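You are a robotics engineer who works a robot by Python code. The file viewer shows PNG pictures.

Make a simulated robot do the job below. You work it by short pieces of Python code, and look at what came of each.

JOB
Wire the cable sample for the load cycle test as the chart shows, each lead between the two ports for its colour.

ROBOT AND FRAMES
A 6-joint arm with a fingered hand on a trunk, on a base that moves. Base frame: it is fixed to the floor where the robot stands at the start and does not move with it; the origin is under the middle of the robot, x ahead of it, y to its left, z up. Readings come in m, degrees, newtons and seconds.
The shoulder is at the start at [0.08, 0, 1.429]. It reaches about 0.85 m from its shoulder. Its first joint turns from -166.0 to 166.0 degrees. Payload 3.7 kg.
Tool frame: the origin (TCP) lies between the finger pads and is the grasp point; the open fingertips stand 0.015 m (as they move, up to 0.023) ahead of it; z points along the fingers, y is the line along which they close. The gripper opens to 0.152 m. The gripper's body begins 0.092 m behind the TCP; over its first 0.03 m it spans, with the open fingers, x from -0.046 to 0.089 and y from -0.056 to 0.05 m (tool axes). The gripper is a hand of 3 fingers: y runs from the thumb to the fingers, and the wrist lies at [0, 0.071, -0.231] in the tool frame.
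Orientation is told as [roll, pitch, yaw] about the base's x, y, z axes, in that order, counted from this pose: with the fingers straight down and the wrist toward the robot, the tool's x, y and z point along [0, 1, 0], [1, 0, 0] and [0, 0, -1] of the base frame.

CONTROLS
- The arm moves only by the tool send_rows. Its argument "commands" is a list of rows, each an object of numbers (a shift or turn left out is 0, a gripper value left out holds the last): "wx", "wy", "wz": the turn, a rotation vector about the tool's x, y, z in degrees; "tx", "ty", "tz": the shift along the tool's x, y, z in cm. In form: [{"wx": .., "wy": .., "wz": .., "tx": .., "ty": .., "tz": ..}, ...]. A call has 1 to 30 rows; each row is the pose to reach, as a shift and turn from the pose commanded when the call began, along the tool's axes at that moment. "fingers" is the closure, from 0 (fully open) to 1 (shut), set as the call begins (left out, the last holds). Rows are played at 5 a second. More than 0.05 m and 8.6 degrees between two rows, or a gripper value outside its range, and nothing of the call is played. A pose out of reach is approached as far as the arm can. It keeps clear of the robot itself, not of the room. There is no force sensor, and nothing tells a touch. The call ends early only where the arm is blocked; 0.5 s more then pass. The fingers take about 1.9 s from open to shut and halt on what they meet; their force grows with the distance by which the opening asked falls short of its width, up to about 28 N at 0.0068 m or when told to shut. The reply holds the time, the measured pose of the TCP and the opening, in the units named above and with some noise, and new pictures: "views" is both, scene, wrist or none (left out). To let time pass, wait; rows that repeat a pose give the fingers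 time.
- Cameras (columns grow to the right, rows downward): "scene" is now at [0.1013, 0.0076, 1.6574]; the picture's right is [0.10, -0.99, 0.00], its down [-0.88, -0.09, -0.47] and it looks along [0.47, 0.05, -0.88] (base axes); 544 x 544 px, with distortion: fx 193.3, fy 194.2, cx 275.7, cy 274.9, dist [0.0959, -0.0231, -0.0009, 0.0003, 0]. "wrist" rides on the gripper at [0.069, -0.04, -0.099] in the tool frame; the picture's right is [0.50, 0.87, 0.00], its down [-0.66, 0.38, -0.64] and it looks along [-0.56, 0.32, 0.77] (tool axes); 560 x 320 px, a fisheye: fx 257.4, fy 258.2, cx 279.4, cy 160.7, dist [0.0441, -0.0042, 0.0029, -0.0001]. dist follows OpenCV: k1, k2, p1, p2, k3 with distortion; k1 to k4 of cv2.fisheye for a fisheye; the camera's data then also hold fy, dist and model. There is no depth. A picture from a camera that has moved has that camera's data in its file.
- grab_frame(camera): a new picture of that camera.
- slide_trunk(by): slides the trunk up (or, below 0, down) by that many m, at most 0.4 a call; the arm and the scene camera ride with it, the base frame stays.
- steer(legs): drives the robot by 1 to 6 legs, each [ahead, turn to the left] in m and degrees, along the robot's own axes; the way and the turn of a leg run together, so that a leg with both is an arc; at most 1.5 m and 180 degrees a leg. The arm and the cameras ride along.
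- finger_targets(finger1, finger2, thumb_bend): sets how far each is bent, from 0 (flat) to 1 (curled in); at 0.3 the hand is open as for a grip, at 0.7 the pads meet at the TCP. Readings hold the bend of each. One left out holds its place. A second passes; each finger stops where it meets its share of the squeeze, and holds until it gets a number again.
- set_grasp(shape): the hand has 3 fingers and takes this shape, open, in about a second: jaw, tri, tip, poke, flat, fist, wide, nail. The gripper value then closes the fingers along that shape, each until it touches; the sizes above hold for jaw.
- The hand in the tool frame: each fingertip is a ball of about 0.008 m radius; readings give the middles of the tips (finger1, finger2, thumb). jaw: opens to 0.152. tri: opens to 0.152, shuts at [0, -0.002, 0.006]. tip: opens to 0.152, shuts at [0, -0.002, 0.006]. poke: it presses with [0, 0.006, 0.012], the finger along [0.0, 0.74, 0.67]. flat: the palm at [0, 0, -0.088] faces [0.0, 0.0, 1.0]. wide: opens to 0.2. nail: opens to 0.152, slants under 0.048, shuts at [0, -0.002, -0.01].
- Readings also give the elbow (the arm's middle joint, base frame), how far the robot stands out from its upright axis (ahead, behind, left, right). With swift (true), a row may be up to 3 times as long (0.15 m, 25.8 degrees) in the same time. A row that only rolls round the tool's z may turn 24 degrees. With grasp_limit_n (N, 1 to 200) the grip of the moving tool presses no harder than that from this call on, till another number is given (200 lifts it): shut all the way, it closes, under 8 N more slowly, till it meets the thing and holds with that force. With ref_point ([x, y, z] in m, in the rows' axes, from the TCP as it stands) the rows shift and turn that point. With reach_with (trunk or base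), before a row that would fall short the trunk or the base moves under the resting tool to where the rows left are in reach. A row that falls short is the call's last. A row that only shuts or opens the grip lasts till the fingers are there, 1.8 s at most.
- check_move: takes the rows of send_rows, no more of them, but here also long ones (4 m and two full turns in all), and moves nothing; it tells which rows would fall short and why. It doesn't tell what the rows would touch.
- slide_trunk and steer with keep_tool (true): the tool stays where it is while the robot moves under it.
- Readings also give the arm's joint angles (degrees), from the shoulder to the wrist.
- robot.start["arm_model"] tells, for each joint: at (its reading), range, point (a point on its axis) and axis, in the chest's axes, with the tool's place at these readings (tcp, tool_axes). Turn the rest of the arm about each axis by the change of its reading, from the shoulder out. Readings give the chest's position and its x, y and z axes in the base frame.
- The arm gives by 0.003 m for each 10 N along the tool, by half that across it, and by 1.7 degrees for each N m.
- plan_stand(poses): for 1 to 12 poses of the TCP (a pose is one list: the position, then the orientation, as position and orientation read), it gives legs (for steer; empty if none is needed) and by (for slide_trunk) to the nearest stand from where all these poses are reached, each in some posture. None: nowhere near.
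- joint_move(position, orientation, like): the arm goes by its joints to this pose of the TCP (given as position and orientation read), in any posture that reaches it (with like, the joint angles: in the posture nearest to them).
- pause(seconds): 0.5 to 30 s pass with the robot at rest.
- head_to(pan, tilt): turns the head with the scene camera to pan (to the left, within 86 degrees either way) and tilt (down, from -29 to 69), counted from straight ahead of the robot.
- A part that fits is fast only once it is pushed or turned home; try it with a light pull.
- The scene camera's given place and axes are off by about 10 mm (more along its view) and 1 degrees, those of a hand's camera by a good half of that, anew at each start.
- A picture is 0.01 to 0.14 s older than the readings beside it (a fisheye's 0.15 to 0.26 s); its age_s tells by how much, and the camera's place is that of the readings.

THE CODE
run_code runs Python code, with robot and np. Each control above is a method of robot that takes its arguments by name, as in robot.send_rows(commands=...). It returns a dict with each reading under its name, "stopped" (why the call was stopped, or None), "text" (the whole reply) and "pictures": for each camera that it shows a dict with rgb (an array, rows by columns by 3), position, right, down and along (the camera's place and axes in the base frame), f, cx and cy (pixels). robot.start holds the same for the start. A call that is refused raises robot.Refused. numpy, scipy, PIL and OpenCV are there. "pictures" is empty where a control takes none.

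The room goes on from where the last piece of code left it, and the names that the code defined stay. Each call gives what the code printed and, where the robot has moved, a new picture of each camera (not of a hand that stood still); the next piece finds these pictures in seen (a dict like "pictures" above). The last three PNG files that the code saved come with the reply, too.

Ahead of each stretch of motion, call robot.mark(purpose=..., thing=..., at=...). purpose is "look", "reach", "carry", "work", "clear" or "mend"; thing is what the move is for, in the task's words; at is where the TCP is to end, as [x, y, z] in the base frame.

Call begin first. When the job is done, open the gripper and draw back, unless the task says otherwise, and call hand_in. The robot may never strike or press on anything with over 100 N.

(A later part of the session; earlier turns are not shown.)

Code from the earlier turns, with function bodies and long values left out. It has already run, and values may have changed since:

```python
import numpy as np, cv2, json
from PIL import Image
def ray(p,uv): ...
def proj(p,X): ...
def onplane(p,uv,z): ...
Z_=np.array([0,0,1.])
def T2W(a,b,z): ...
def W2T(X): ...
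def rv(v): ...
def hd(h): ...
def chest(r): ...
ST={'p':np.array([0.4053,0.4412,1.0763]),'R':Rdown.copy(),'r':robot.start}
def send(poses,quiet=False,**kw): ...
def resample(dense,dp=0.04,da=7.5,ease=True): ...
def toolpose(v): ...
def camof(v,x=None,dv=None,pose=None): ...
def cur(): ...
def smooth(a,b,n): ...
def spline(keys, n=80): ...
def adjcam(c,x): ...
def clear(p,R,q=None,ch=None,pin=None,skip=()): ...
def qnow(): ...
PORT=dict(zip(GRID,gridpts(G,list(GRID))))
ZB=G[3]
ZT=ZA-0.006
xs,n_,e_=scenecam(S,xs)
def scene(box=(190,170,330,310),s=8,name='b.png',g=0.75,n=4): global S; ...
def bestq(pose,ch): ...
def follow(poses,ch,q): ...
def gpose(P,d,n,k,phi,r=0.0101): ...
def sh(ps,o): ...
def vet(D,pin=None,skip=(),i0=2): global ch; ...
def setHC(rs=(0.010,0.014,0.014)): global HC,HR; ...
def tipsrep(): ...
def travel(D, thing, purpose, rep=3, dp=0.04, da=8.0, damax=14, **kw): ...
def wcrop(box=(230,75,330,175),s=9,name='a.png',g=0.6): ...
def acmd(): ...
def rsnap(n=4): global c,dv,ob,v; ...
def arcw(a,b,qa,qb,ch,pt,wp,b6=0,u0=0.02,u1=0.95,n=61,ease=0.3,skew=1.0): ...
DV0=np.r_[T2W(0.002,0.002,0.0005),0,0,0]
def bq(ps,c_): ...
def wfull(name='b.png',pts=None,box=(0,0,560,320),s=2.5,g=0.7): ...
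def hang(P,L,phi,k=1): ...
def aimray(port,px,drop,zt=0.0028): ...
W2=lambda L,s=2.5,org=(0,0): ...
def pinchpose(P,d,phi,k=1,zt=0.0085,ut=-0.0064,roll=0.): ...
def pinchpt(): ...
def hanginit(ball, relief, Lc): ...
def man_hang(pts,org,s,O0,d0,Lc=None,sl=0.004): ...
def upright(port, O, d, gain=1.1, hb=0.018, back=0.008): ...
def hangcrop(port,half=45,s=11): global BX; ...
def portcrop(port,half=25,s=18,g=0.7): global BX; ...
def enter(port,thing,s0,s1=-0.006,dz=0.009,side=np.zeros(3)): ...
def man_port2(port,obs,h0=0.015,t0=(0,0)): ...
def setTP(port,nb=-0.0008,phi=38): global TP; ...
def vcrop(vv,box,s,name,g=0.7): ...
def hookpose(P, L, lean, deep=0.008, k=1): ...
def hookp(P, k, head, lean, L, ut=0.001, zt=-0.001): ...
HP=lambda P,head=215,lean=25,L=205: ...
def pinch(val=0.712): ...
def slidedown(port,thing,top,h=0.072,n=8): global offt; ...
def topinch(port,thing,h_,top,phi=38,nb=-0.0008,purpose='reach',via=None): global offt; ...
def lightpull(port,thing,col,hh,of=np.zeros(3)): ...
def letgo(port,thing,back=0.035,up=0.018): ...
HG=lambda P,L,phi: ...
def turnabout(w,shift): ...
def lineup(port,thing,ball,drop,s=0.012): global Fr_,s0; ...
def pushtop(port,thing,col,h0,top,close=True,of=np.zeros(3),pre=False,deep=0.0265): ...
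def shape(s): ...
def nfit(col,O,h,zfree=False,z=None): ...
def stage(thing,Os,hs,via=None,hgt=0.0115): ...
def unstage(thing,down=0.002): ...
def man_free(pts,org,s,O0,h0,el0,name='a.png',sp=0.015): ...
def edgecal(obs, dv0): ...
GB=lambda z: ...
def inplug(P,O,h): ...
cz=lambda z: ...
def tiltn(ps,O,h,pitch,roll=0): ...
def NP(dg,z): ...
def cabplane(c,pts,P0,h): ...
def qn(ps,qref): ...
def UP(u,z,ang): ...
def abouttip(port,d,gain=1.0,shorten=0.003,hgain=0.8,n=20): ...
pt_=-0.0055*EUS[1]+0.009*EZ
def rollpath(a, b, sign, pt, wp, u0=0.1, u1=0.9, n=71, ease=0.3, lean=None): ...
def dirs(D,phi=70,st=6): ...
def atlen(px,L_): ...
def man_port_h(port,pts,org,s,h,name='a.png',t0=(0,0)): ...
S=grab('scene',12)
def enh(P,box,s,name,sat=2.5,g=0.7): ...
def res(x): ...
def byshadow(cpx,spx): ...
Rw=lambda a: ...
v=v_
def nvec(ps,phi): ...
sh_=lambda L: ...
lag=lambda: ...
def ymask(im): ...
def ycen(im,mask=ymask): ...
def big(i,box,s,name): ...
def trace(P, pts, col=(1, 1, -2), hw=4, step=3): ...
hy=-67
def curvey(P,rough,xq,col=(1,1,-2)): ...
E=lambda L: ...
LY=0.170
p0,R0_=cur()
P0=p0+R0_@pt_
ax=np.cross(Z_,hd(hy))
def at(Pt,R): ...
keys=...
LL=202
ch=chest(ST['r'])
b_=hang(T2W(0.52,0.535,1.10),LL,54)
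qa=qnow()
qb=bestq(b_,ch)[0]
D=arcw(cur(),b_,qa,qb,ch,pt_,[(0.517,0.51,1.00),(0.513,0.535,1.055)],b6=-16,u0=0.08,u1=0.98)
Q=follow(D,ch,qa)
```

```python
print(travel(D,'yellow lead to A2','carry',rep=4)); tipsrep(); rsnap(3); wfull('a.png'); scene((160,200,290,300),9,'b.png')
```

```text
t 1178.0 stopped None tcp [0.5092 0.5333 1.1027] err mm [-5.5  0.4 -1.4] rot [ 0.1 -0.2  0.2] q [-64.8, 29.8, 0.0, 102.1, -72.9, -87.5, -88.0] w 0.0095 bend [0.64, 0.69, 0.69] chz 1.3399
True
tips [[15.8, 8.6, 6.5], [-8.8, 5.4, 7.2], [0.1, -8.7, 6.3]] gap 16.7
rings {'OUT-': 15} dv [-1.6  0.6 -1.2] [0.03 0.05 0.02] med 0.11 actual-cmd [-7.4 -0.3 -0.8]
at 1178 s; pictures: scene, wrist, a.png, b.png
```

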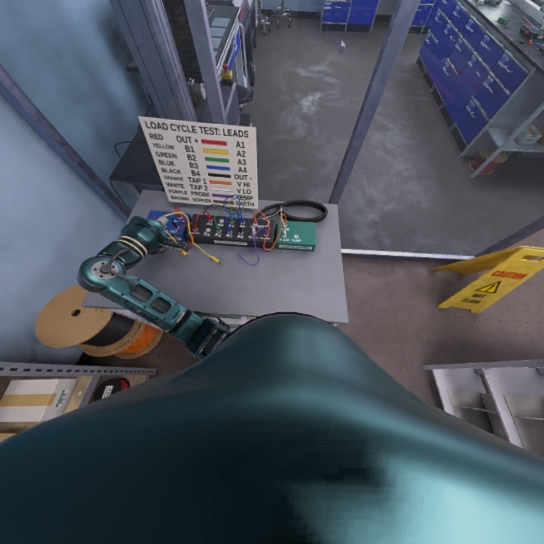

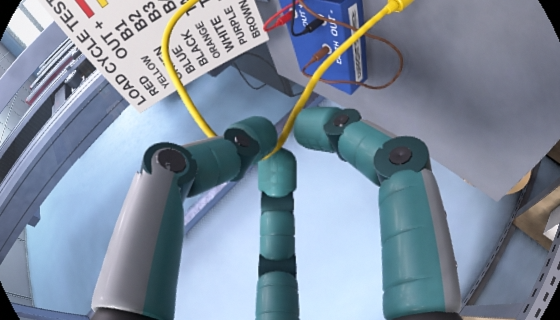

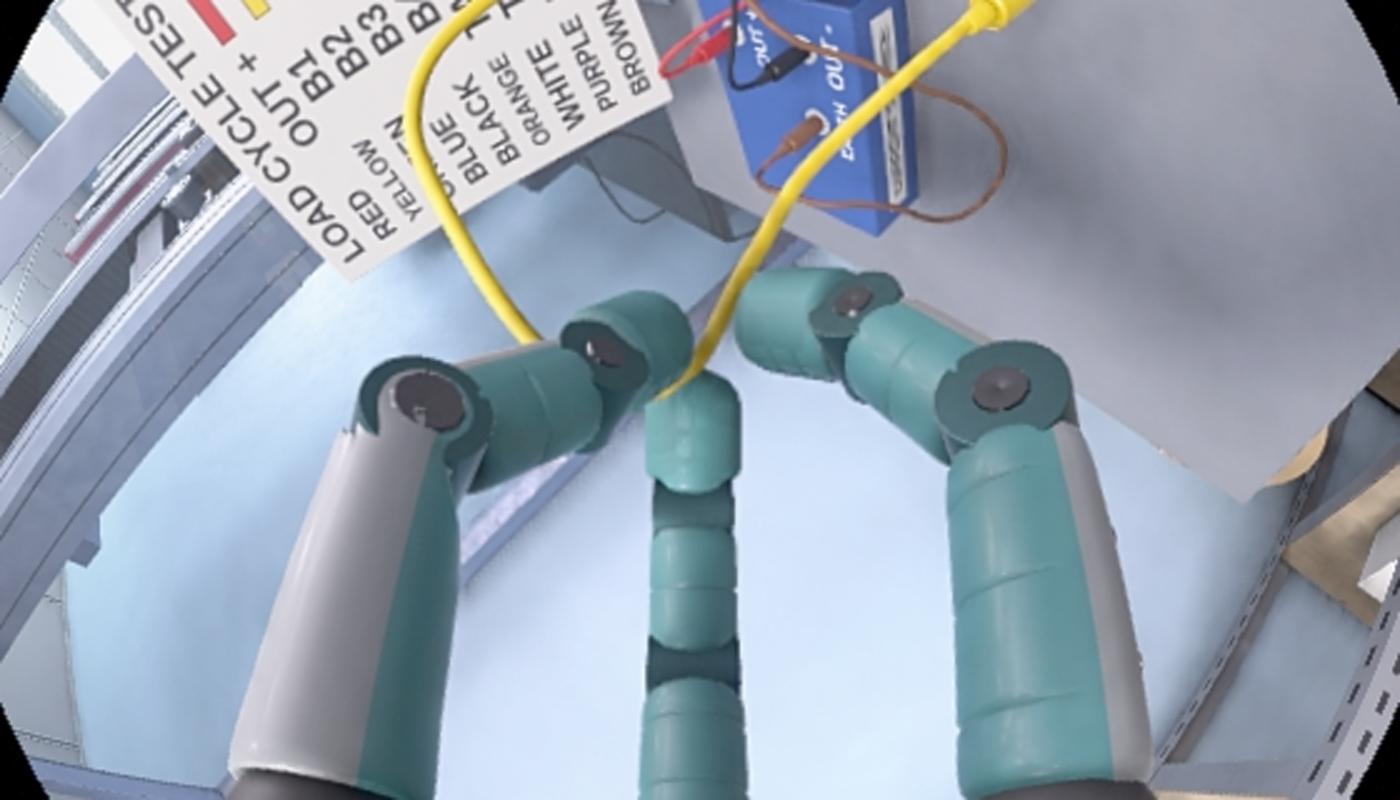

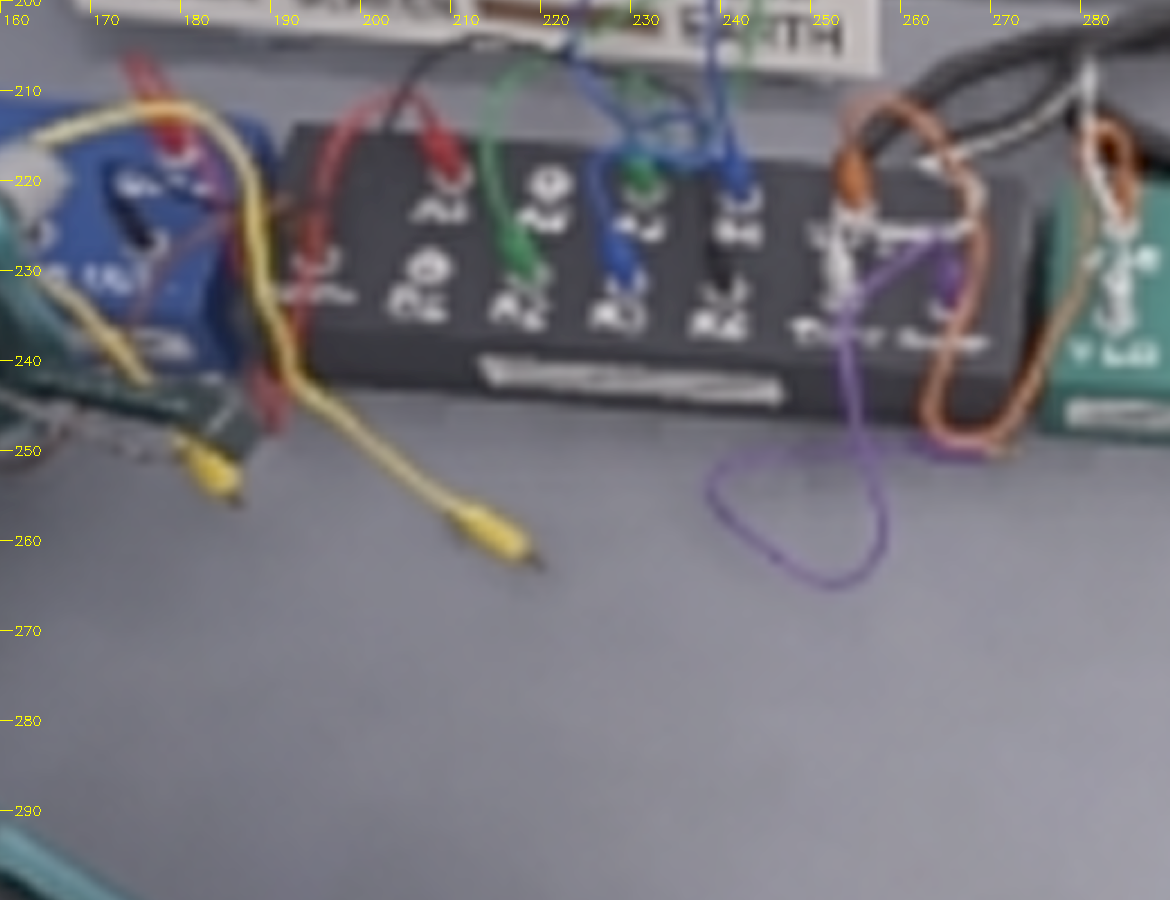

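```python
scene((165,235,230,275),18,'b.png',0.75,12); Sc=adjcam(S,xs); rsnap(5); wcrop((340,0,440,50),12,'a.png',0.8); dv=DV0.copy(); c=camof(v,dv=dv); print(W2T(pinchpt()))
def tri2(c1,u1,c2,u2):
    A=np.zeros((3,3)); b=np.zeros(3); rs=[]
    for cc,u in ((c1,u1),(c2,u2)):
        r_=ray(cc,np.array([u],float))[0]; r_/=np.linalg.norm(r_); M=np.eye(3)-np.outer(r_,r_); A+=M; b+=M@cc['position']; rs.append((M,cc['position']))
    X=np.linalg.solve(A,b); return X,2*np.linalg.norm(rs[0][0]@(X-rs[0][1]))
```

```text
rings {'OUT-': 15} dv [-1.6  0.6 -1.2] [0.03 0.05 0.02] med 0.11 actual-cmd [-7.4 -0.3 -0.8]
[0.5207 0.538  1.1042]
at 1178 s; pictures: b.png, a.png
```

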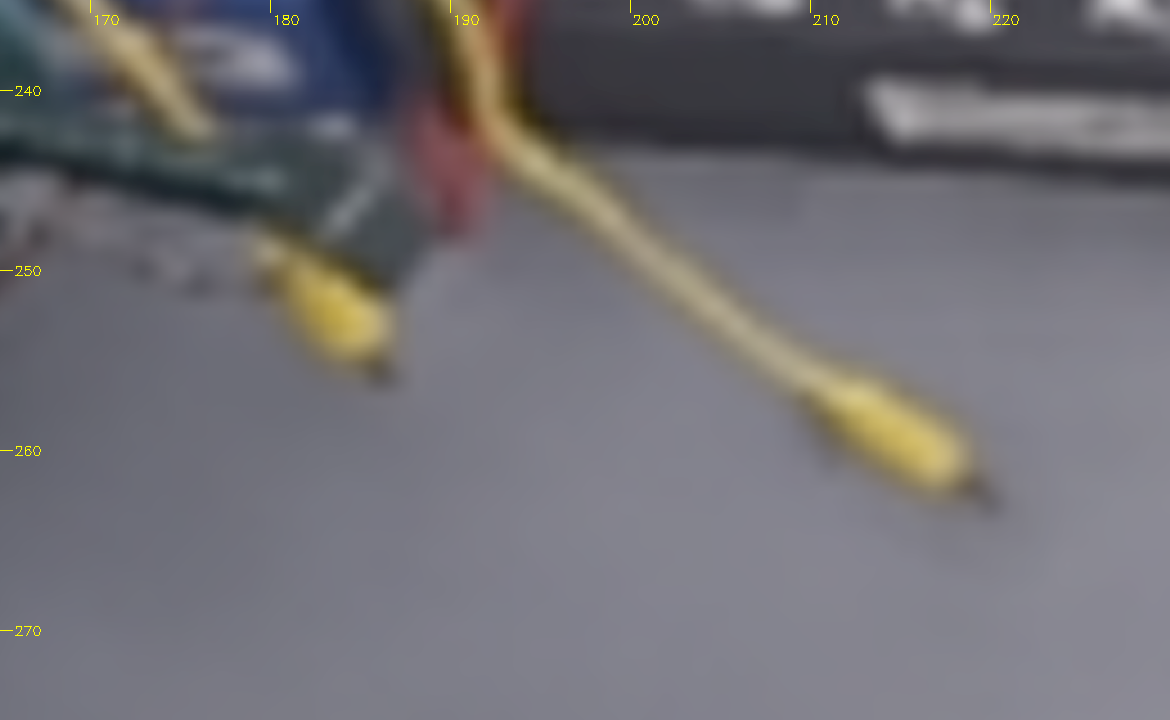

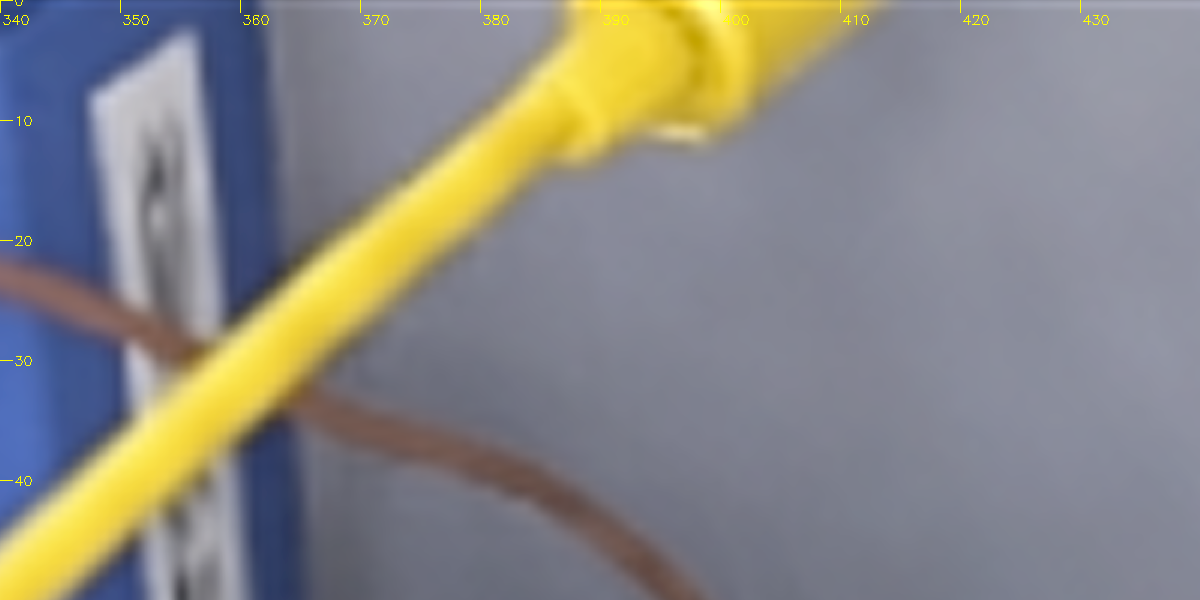

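```python
Xb,e_=tri2(c,(396,3),Sc,(181.3,250.3)); Pp=pinchpt(); print('barrel back',W2T(Xb).round(4),e_,'from pinch',W2T(Xb-Pp).round(4))
def atd(cc,u,X0,dist,far=True):
    r_=ray(cc,np.array([u],float))[0]; r_/=np.linalg.norm(r_); w=cc['position']-X0; b=w@r_; disc=b*b-(w@w-dist**2); t=-b+(1 if far else -1)*np.sqrt(max(disc,0)); return cc['position']+t*r_
Xt=atd(Sc,(186.6,256.2),Xb,0.0463); print('tip',W2T(Xt).round(4),'dir',W2T(Xt-Xb).round(4)/0.0463,'from pinch',W2T(Xt-Pp).round(4))
print('plug 2 tip',W2T(onplane(Sc,np.array([(220.2,262.6)]),ZT+0.002)).round(3))
# view of the port for several attitudes
def viewpx(ps,X):
    p,R=ps; p1,R1=toolpose(v); Rc=R@R1.T; cc=dict(c); cc['position']=p+Rc@(c['position']-p1-dv[:3])
    for k in ('right','down','along'): cc[k]=Rc@c[k]
    return proj(cc,X),cc
for phi in (54,46,38,30):
    for ro in (0,-10,-20):
        p,R=hang(np.zeros(3),LL,phi); R=rv(np.radians(ro)*hd(LL-180))@R; Pq=PORT['A2']+0.188*Z_; ps=(Pq-R@pt_,R)
        u,cc=viewpx(ps,PORT['A2']); print(phi,ro,u[0].round(),W2T(cc['position']).round(3),bq(ps,ch))
```

```text
barrel back [0.5924 0.5896 0.8424] 0.0026186906747135163 from pinch [ 0.0717  0.0517 -0.2618]
tip [0.5918 0.5829 0.7966] dir [-0.0151 -0.1469 -0.9892] from pinch [ 0.0711  0.0449 -0.3076]
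plug 2 tip [[0.559 0.414 0.822]]
54 0 [430.   1.] [0.68  0.333 1.085] (59, [71, -56, -80])
54 -10 [438.  36.] [0.678 0.338 1.097] (61, [68, -54, -81])
54 -20 [441.  71.] [0.675 0.344 1.107] (62, [64, -53, -80])
46 0 [404.   4.] [0.684 0.334 1.1  ] (53, [68, -62, -90])
46 -10 [413.  37.] [0.681 0.342 1.112] (55, [65, -60, -89])
46 -20 [418.  70.] [0.677 0.351 1.122] (57, [60, -58, -88])
38 0 [379.   9.] [0.69  0.337 1.115] (48, [62, -67, -96])
38 -10 [389.  40.] [0.686 0.347 1.126] (50, [58, -65, -95])
38 -20 [396.  71.] [0.682 0.358 1.135] (50, [52, -64, -93])
30 0 [355.  15.] [0.698 0.34  1.128] (45, [52, -70, -100])
30 -10 [366.  44.] [0.693 0.352 1.139] (44, [46, -69, -98])
30 -20 [374.  73.] [0.688 0.365 1.148] (36, [38, -67, -94])
at 1178 s; pictures: none, as the robot has not moved
```

```python
Xb=atlen((396,3),0.139); print(W2T(Xb-Pp).round(4)); Xb2=atlen((386.5,9.5),0.129); print(W2T(Xb2-Pp).round(4))
r_=ray(Sc,np.array([(181.3,250.3)]))[0]; print('scene at that height',W2T(onplane(Sc,np.array([(181.3,250.3),(186.6,256.2)]),Xb[2])[0]-Pp).round(4),W2T(onplane(Sc,np.array([(186.6,256.2)]),Xb[2]-0.046)[0]-Pp).round(4))
def hangr(Pq,L_,phi,ro):
    p,R=hang(np.zeros(3),L_,phi); R=rv(np.radians(ro)*hd(L_-180))@R; return (Pq-R@pt_,R)
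tg=sh(hangr(T2W(0.60,0.425,1.095),LL,54,-14),T2W(-0.004,0,0)); D=spline([cur(),tg]); vet(D); print(proj(viewpx(tg,PORT['A2'])[1],np.array([PORT['A2'],PORT['B2'],PORT['B3']])).round())
```

```text
[ 0.0072 -0.0159 -0.1379]
[ 0.0094 -0.0143 -0.1278]
scene at that height [-0.0054 -0.0243 -0.1379] [-0.0016 -0.0243 -0.1839]
q end [ -49.   23.    0.  108.  -69.  -71. -101.] margin 27.8 min|q6| 71.0 {'table': (178, 22, 77), 'box': (201, 0, 77), 'chart': (207, 12, 79), 'plugs': (182, 0, 79)}
[[342.  11.]
 [379.  23.]
 [382. -18.]]
at 1178 s; pictures: none, as the robot has not moved
```

```python
tg=sh(hangr(T2W(0.615,0.432,1.098),LL,54,-14),T2W(-0.004,0,0)); D=spline([cur(),tg])
robot.mark(purpose='carry',thing='yellow lead to A2',at=tg[0].tolist()); send(smooth(cur(),tg,14)+[tg]*8); tipsrep(); rsnap(4); wfull('a.png'); scene((180,195,270,285),11,'b.png')
```

```text
t 1183.0 stopped None tcp [0.6029 0.4286 1.0984] err mm [-6.3  0.3 -0.4] rot [ 0.2 -0.5  0.4] q [-48.2, 24.7, 0.0, 105.3, -68.5, -70.0, -100.1] w 0.0095 bend [0.64, 0.69, 0.69] chz 1.3399
tips [[15.8, 8.6, 6.5], [-8.8, 5.4, 7.2], [0.1, -8.7, 6.3]] gap 16.7
rings {'SCREEN': 12, 'B1': 36, 'B2': 26, 'A1': 13, 'A2': 22} dv [-0.8 -1.6 -0.2] [0.   0.03 0.02] med 0.1 actual-cmd [-6.4  0.4  0.4]
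at 1183 s; pictures: scene, wrist, a.png, b.png
```

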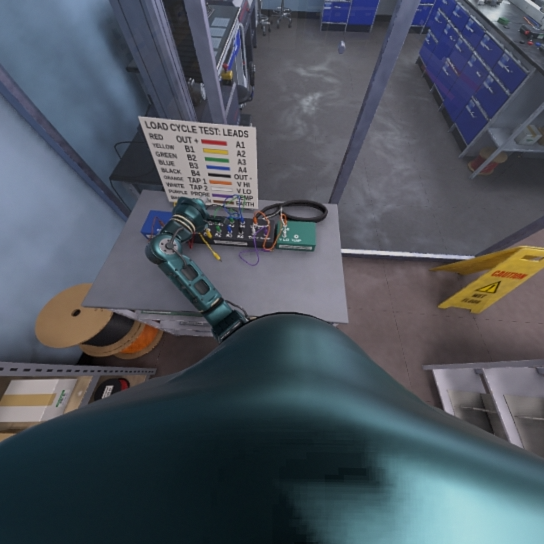

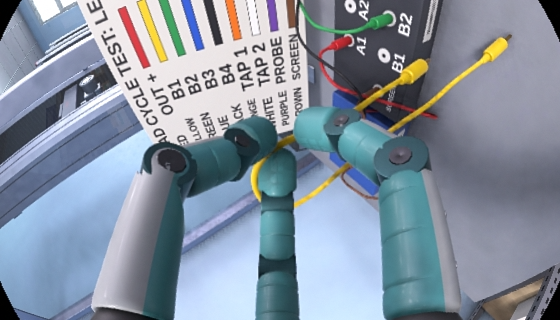

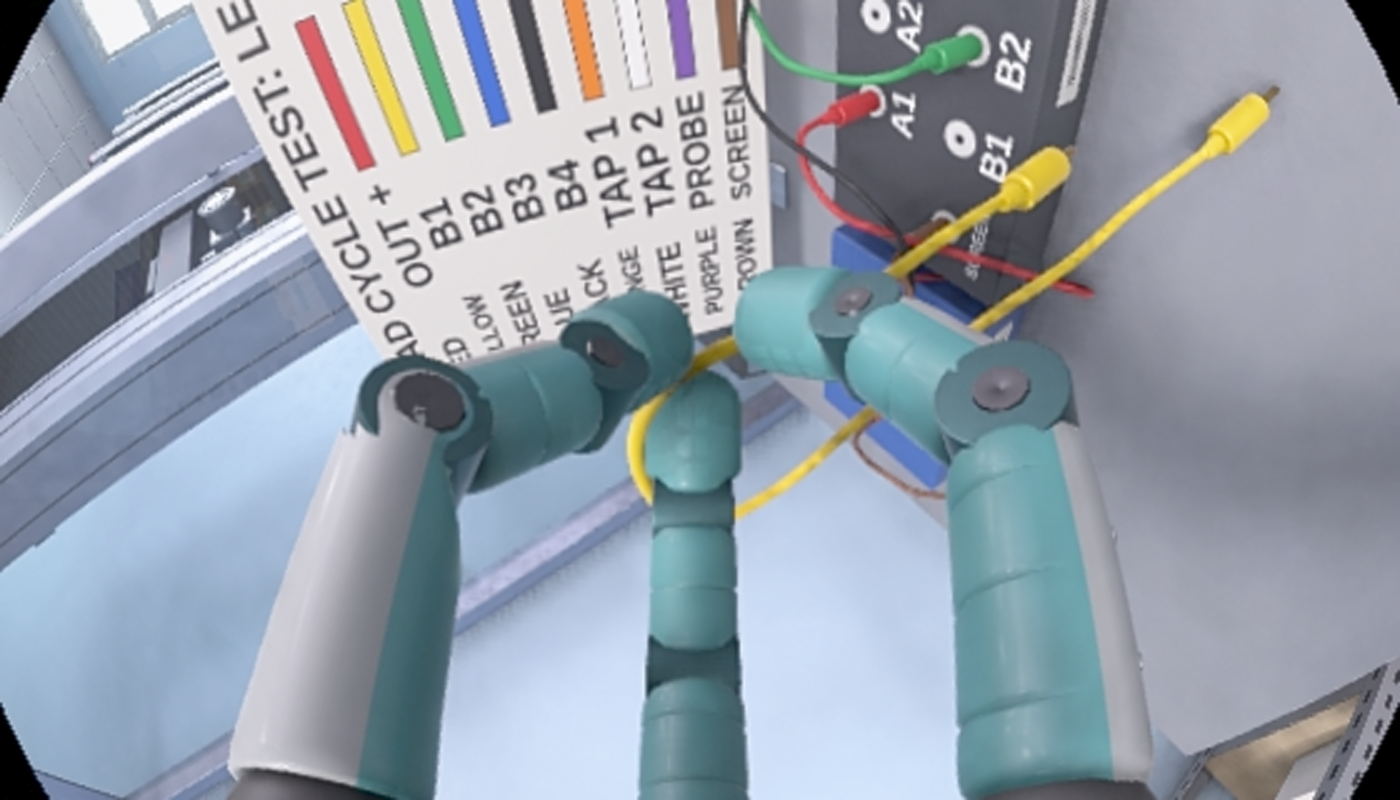

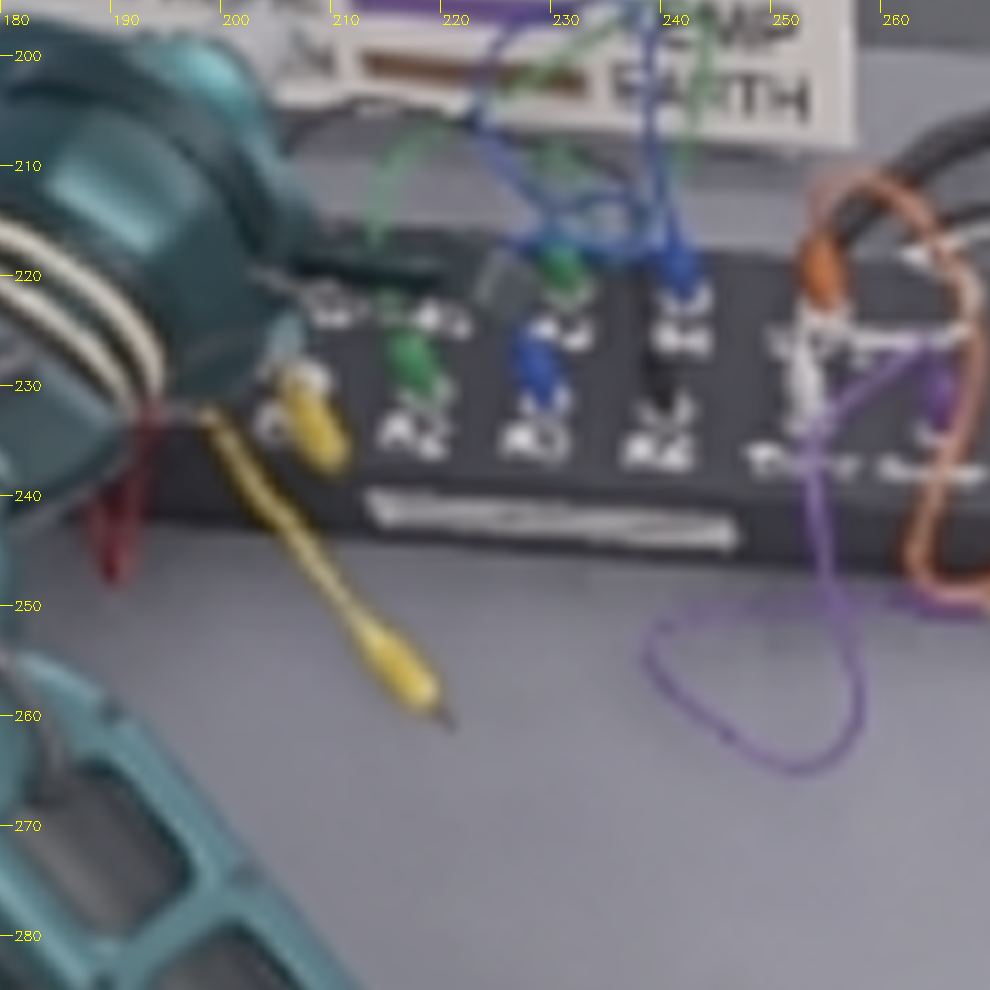

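```python
rsnap(6); BX=(385,45); wcrop((385,45,445,105),16,'a.png',1.0); Sc=adjcam(S,xs); enh(S,(198,220,222,244),36,'b.png',sat=1.5)
```

```text
rings {'SCREEN': 12, 'B1': 36, 'B2': 26, 'A1': 13, 'A2': 22} dv [-0.8 -1.6 -0.2] [0.   0.03 0.03] med 0.1 actual-cmd [-6.4  0.4  0.4]
at 1183 s; pictures: a.png, b.png
```

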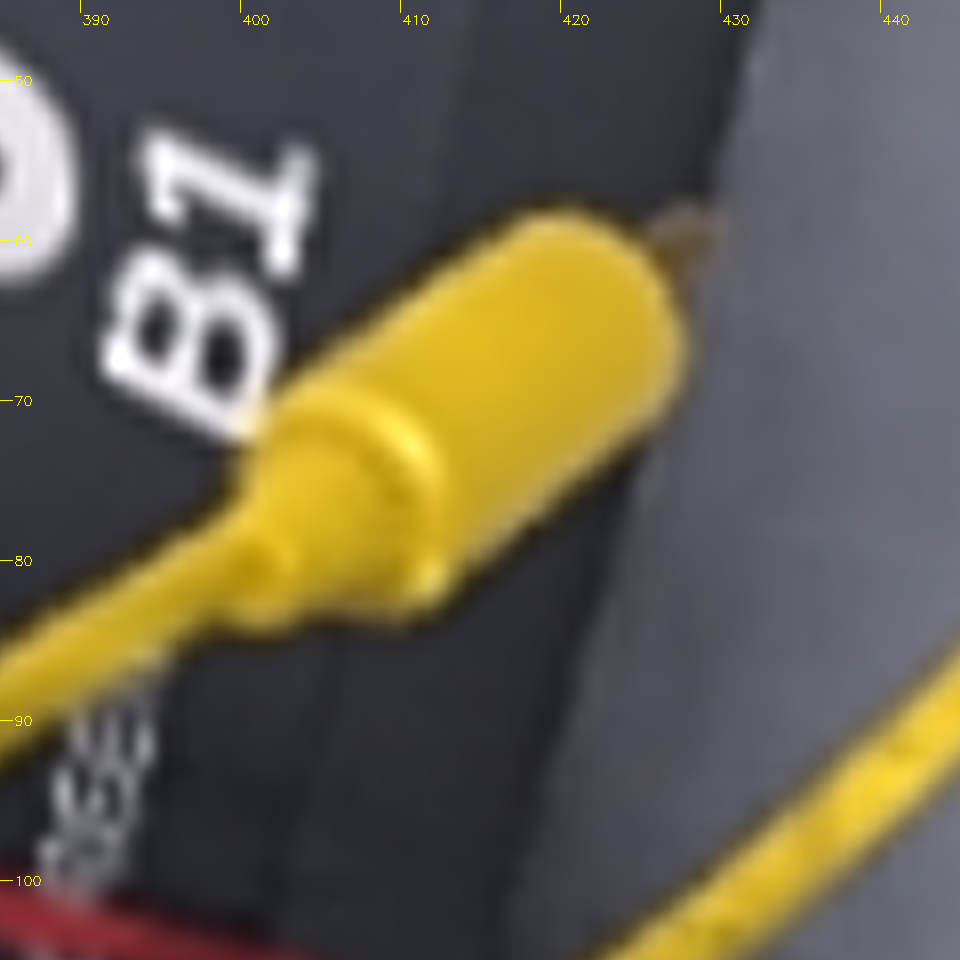

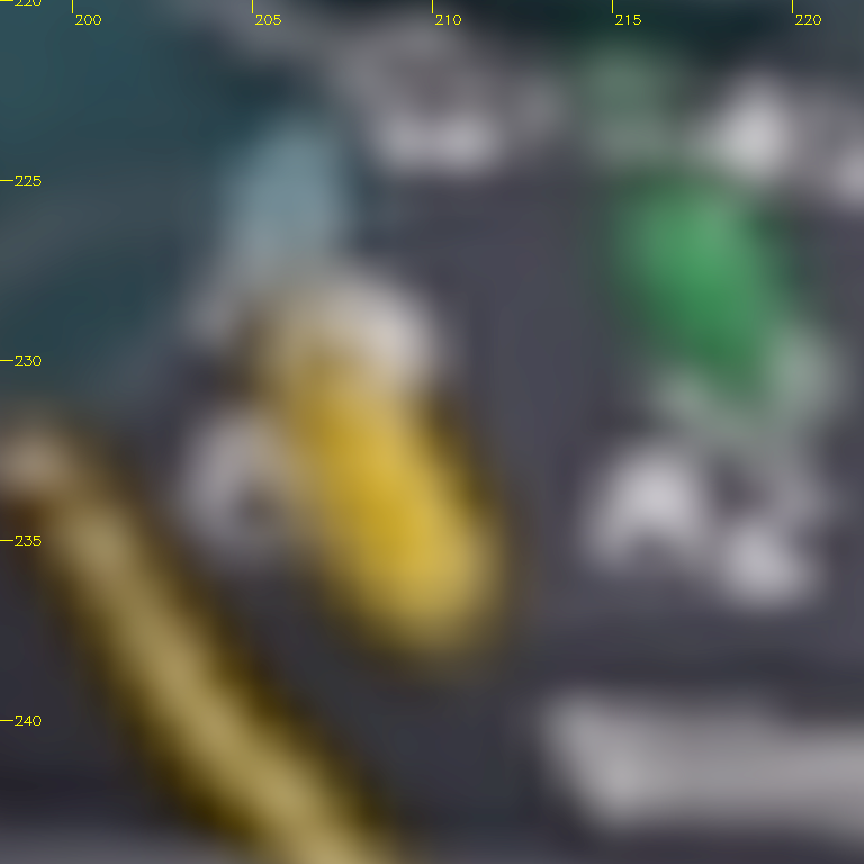

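```python
O0=atlen((420.5,65),0.166)
O,d=man_hang({'side':[(300,372),(380,318),(470,250),(470,560),(550,495),(630,430)],'front':[(520,218),(565,208),(620,230),(665,280),(688,340),(672,395)],'back':[(300,385),(350,385),(410,420),(445,490),(440,590),(400,622)],'apex':[(690,203),(715,215),(720,240)],'rel':[(255,515),(290,545),(295,595),(255,628)]},BX,16,O0,-Z_,Lc=0.166,sl=0.003)
Xs=O-0.014*d; print('barrel centre in scene',proj(Sc,np.array([O,Xs,O-0.028*d])).round(1))
```

```text
manfit [-3.9 -1.4  5.2  7.5  0.4] sd [1.2 0.5 2.  0.7 0.8] rms 0.24
O [0.6163 0.4412 0.9381] from pinch [ 0.0037  0.0087 -0.1603] 0.1606 tilt [4.3 0.3]
barrel centre in scene [[209.7 235.3]
 [208.6 233.2]
 [207.5 231.1]]
at 1183 s; pictures: a.png
```

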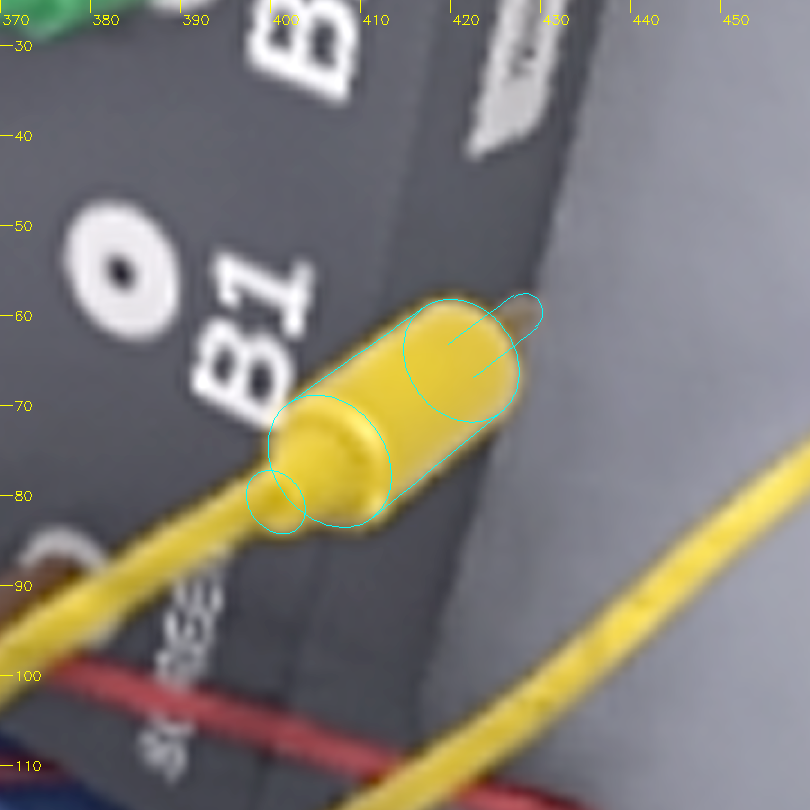

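```python
Pp=pinchpt(); ob_=O+0.0162*d-Pp; ob_[2]-=0.002; print(W2T(ob_)); off=acmd(); Rh=cur()[1]; ptc=Rh.T@(Pp-off-cur()[0])
def ballat(a,b,z): return (T2W(a,b,z)-ob_-off-Rh@ptc,Rh)
keys=[cur(),ballat(0.655,0.421,0.920),ballat(0.70,0.416,0.916),ballat(0.738,0.423,0.906),ballat(0.749,0.429,ZB+0.022)]
D=spline(keys); vet(D)
robot.mark(purpose='carry',thing='yellow lead to A2',at=D[-1][0].tolist()); n_=20; ss=[0.5-0.5*np.cos(np.pi*(i+1)/n_) for i in range(n_)]
P_=np.array([p for p,R in D]); Lc=np.r_[0,np.cumsum(np.linalg.norm(np.diff(P_,axis=0),axis=1))]
rows=[(np.array([np.interp(s*Lc[-1],Lc,P_[:,k]) for k in range(3)]),Rh) for s in ss]
send(rows+[rows[-1]]*8); tipsrep(); rsnap(5); wfull('b.png'); hangcrop('A2',30,16)
```

```text
[ 0.0049  0.0088 -0.1784]
q end [-36.  38.   0.  74. -68. -54. -87.] margin 42.9 min|q6| 54.0 {'table': (179, 22, 5), 'box': (165, 2, 79), 'chart': (61, 12, 78), 'plugs': (125, 2, 79)}
t 1189.0 stopped None tcp [0.7342 0.417  1.0734] err mm [-6.5  1.  -0.4] rot [ 0.2 -0.5  0.4] q [-35.7, 37.1, 0.0, 76.2, -68.1, -53.9, -87.1] w 0.0095 bend [0.64, 0.69, 0.69] chz 1.3399
tips [[15.8, 8.6, 6.5], [-8.8, 5.4, 7.2], [0.1, -8.7, 6.3]] gap 16.7
rings {'SCREEN': 27, 'B1': 18, 'B2': 25, 'B3': 24, 'A1': 20, 'A2': 28, 'A3': 16} dv [-0.6 -1.2 -1.2] [0.15 0.01 0.22] med 0.13 actual-cmd [-6.1 -0.3 -0.1]
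(np.int64(386), np.int64(37))
at 1189 s; pictures: scene, wrist, b.png, a.png
```

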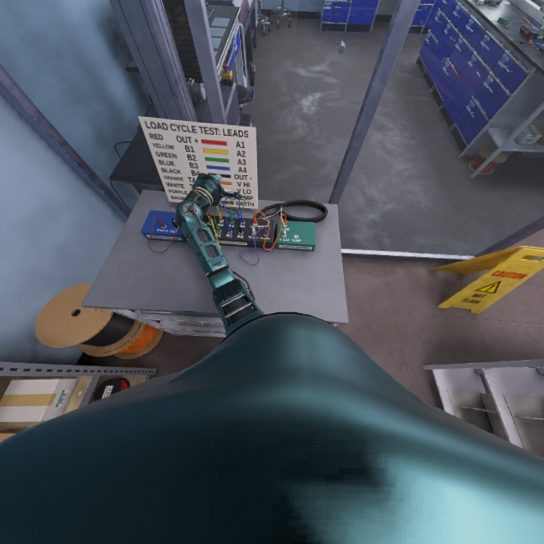

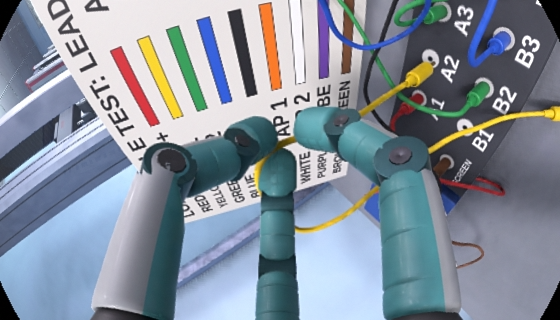

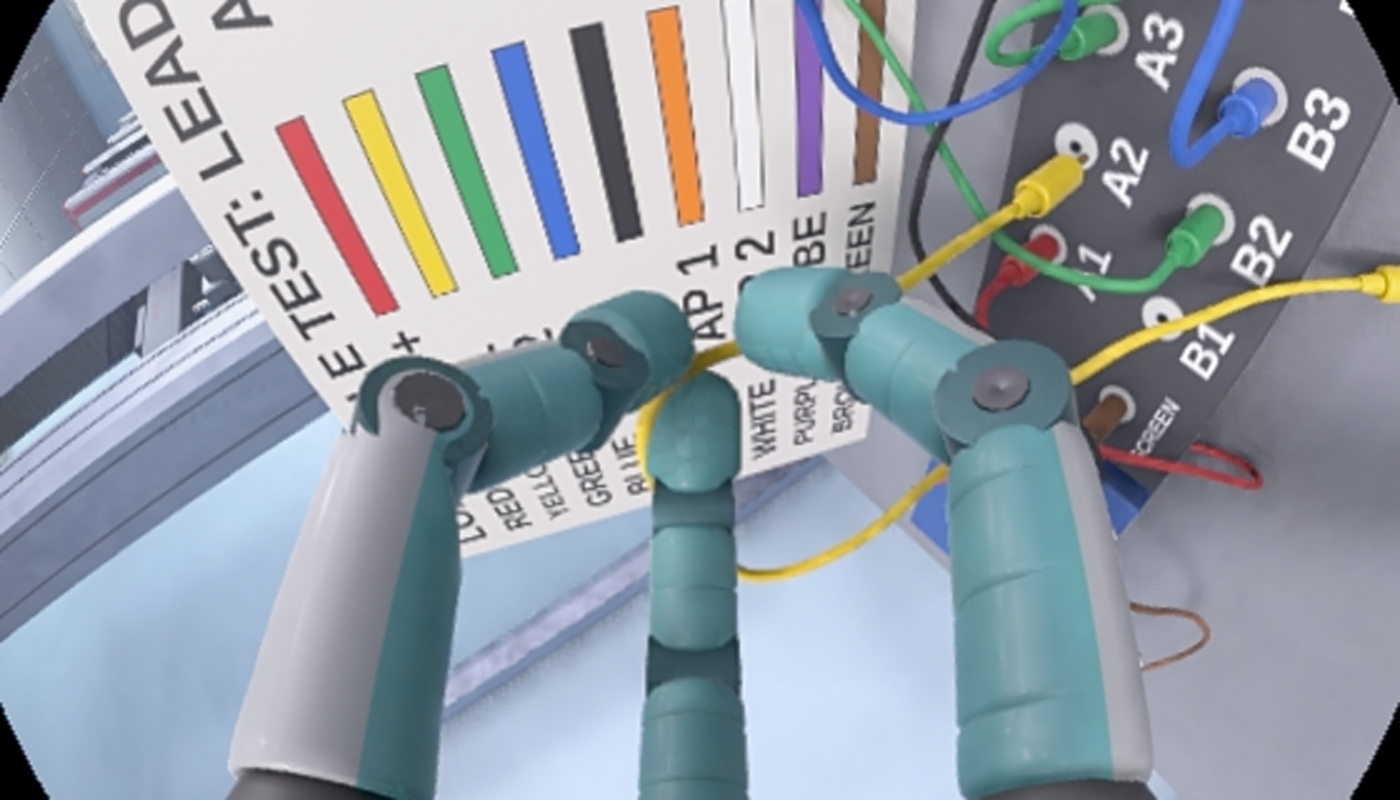

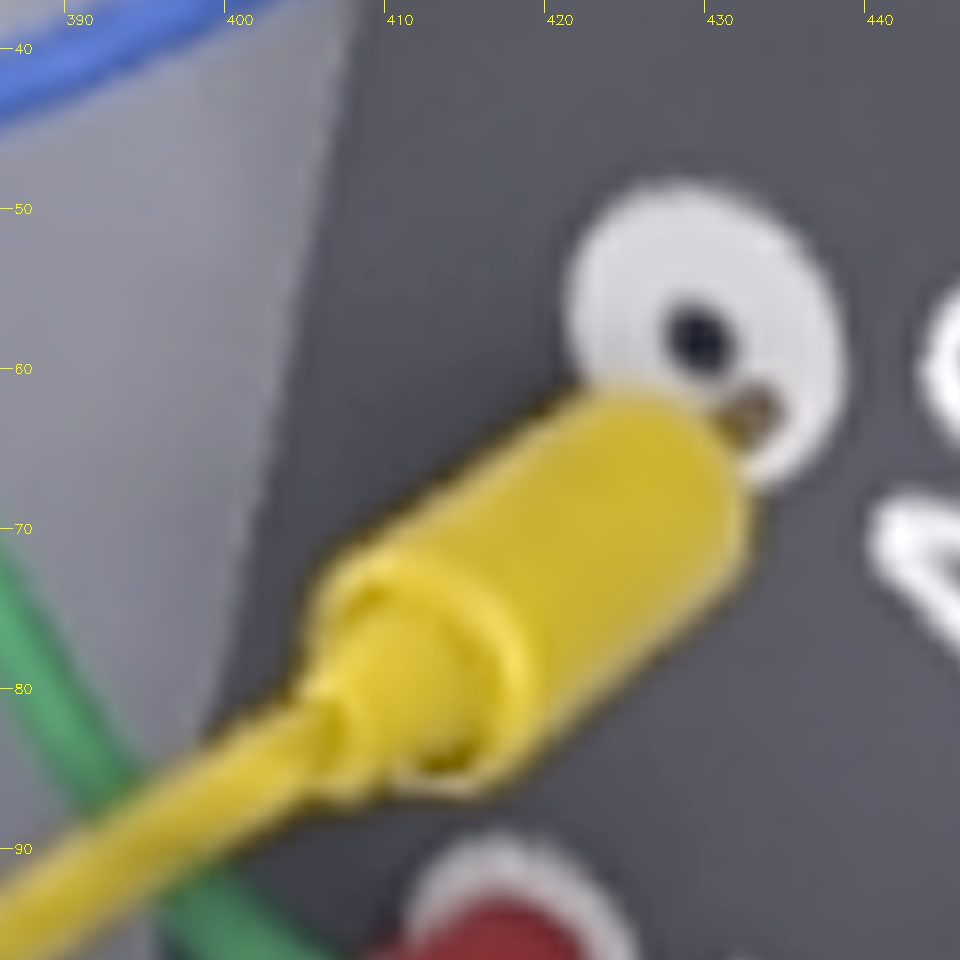

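```python
rsnap(5); O,d=man_hang({'side':[(370,548),(460,480),(550,412),(560,728),(640,660),(715,595)],'front':[(590,392),(635,387),(690,410),(735,465),(752,520),(742,565)],'back':[(380,553),(430,553),(490,590),(535,660),(530,750),(480,795)],'apex':[(760,385),(782,400),(783,425)],'rel':[(330,680),(365,715),(372,765),(335,800)]},BX,16,atlen((425.5,68.5),0.163),-Z_,Lc=0.163,sl=0.002)
hangcrop('A2',30,16); Image.open('a.png').save('b.png')
drop=0.1755; lineup('A2','yellow lead',(432.9,63.0),drop,s=0.011)
```

```text
rings {'SCREEN': 27, 'B1': 19, 'B2': 25, 'B3': 24, 'A1': 20, 'A2': 28, 'A3': 16} dv [-0.6 -1.2 -1.2] [0.15 0.   0.22] med 0.12 actual-cmd [-6.1 -0.3 -0.2]
manfit [-2.8 -1.2  3.2  7.9  3.5] sd [0.9 0.5 1.6 0.6 0.7] rms 0.29
O [0.7424 0.4287 0.9135] from pinch [-0.002   0.0091 -0.1595] 0.1598 tilt [4.5 2. ]
(np.int64(386), np.int64(37))
ball rel port [-12.1  -7.5  21.2] off the line [ 5.1 -2.2  0.7] ray [ 0.31  0.43 -0.85] s0 22.6
t 1191.5 stopped None tcp [0.7447 0.4198 1.0649] err mm [-4.7  1.1  0.2] rot [ 0.2 -0.5  0.4] q [-35.5, 38.5, 0.0, 71.6, -70.2, -52.5, -83.5] w 0.0095 bend [0.64, 0.69, 0.69] chz 1.3399
rings {'SCREEN': 27, 'B1': 13, 'B2': 26, 'B3': 20, 'A1': 20, 'A2': 27, 'A3': 16} dv [-0.8 -0.9 -0.6] [ 0.17 -0.03  0.2 ] med 0.12 actual-cmd [-5.5  0.7  0. ]
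(406, 39) port px [434.9  61.5]
at 1192 s; pictures: scene, wrist, b.png, a.png
```

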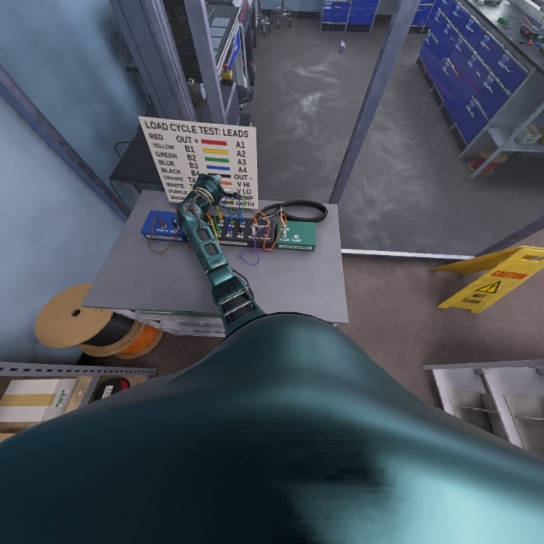

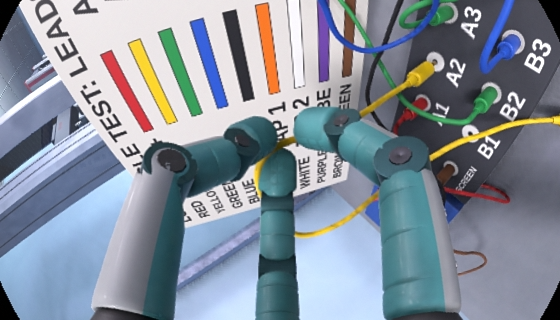

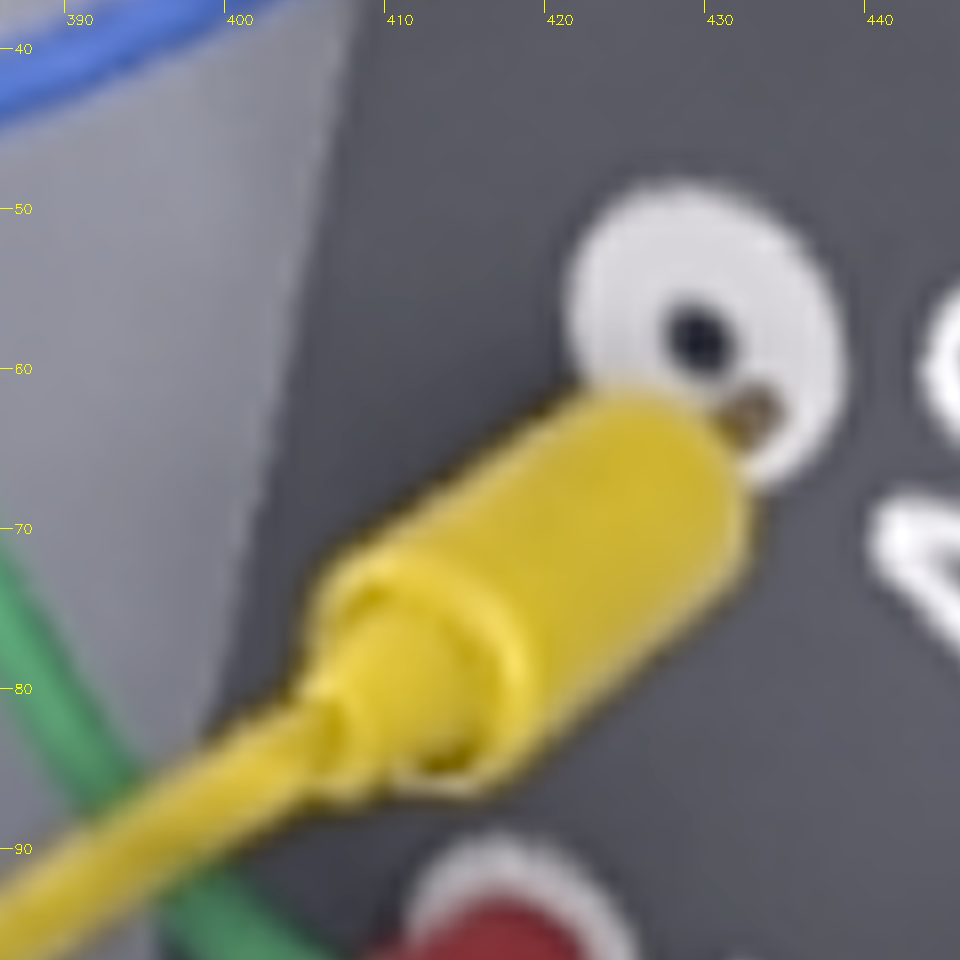

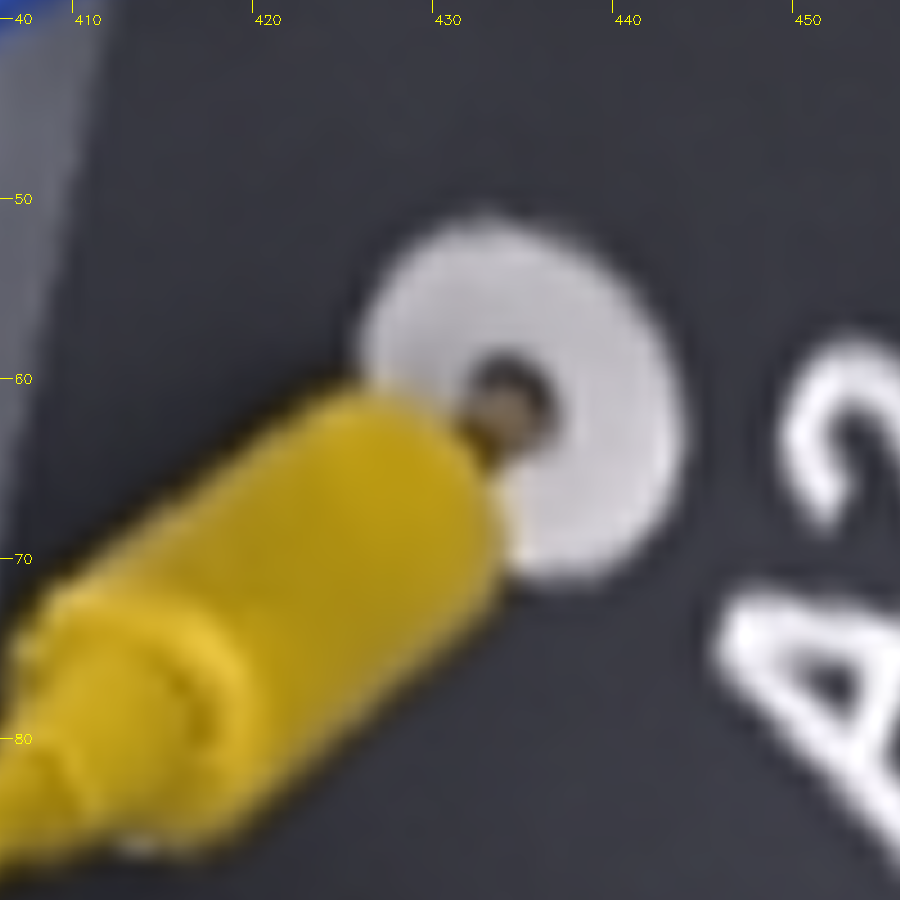

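```python
Fr_,s0=aimray('A2',(434.1+0.4,62.2+0.1),drop)
r_=ray(c,np.array([(434.1,62.2)],float))[0]; hz=np.r_[r_[:2],0]; hz/=np.linalg.norm(hz); lead=0.0006*hz
ss=np.arange(s0-0.0005,-0.0061,-0.001); rows=[(Fr_(x)[0]+lead*min(1,i/2),Fr_(x)[1]) for i,x in enumerate(ss)]; last=rows[-1]
rows+=[(last[0]-f*0.004*Z_,last[1]) for f in (0.25,0.5,0.75,1,1,1)]; print(len(rows))
robot.mark(purpose='carry',thing='yellow lead into A2',at=rows[-1][0].tolist()); send(rows); rsnap(5); portcrop('A2',25,18,g=1.0); wfull('b.png')
```

```text
ball rel port [-4.3 -5.2 12.3] off the line [0.7 0.2 0.4] ray [ 0.31  0.43 -0.85] s0 11.6
24
t 1196.4 stopped None tcp [0.752  0.4271 1.0452] err mm [-3.7  0.2 -1. ] rot [ 0.2 -0.5  0.4] q [-35.8, 39.8, 0.0, 64.8, -74.4, -51.1, -76.7] w 0.0095 bend [0.64, 0.69, 0.69] chz 1.3399
rings {'SCREEN': 27, 'B1': 11, 'B2': 25, 'B3': 18, 'A1': 12, 'A2': 25, 'A3': 15} dv [-0.4 -1.  -0.7] [ 0.14 -0.01  0.23] med 0.1 actual-cmd [-5.6  0.  -0.8]
(405, 41) port px [433.8  63.1]
at 1196 s; pictures: scene, wrist, a.png, b.png
```

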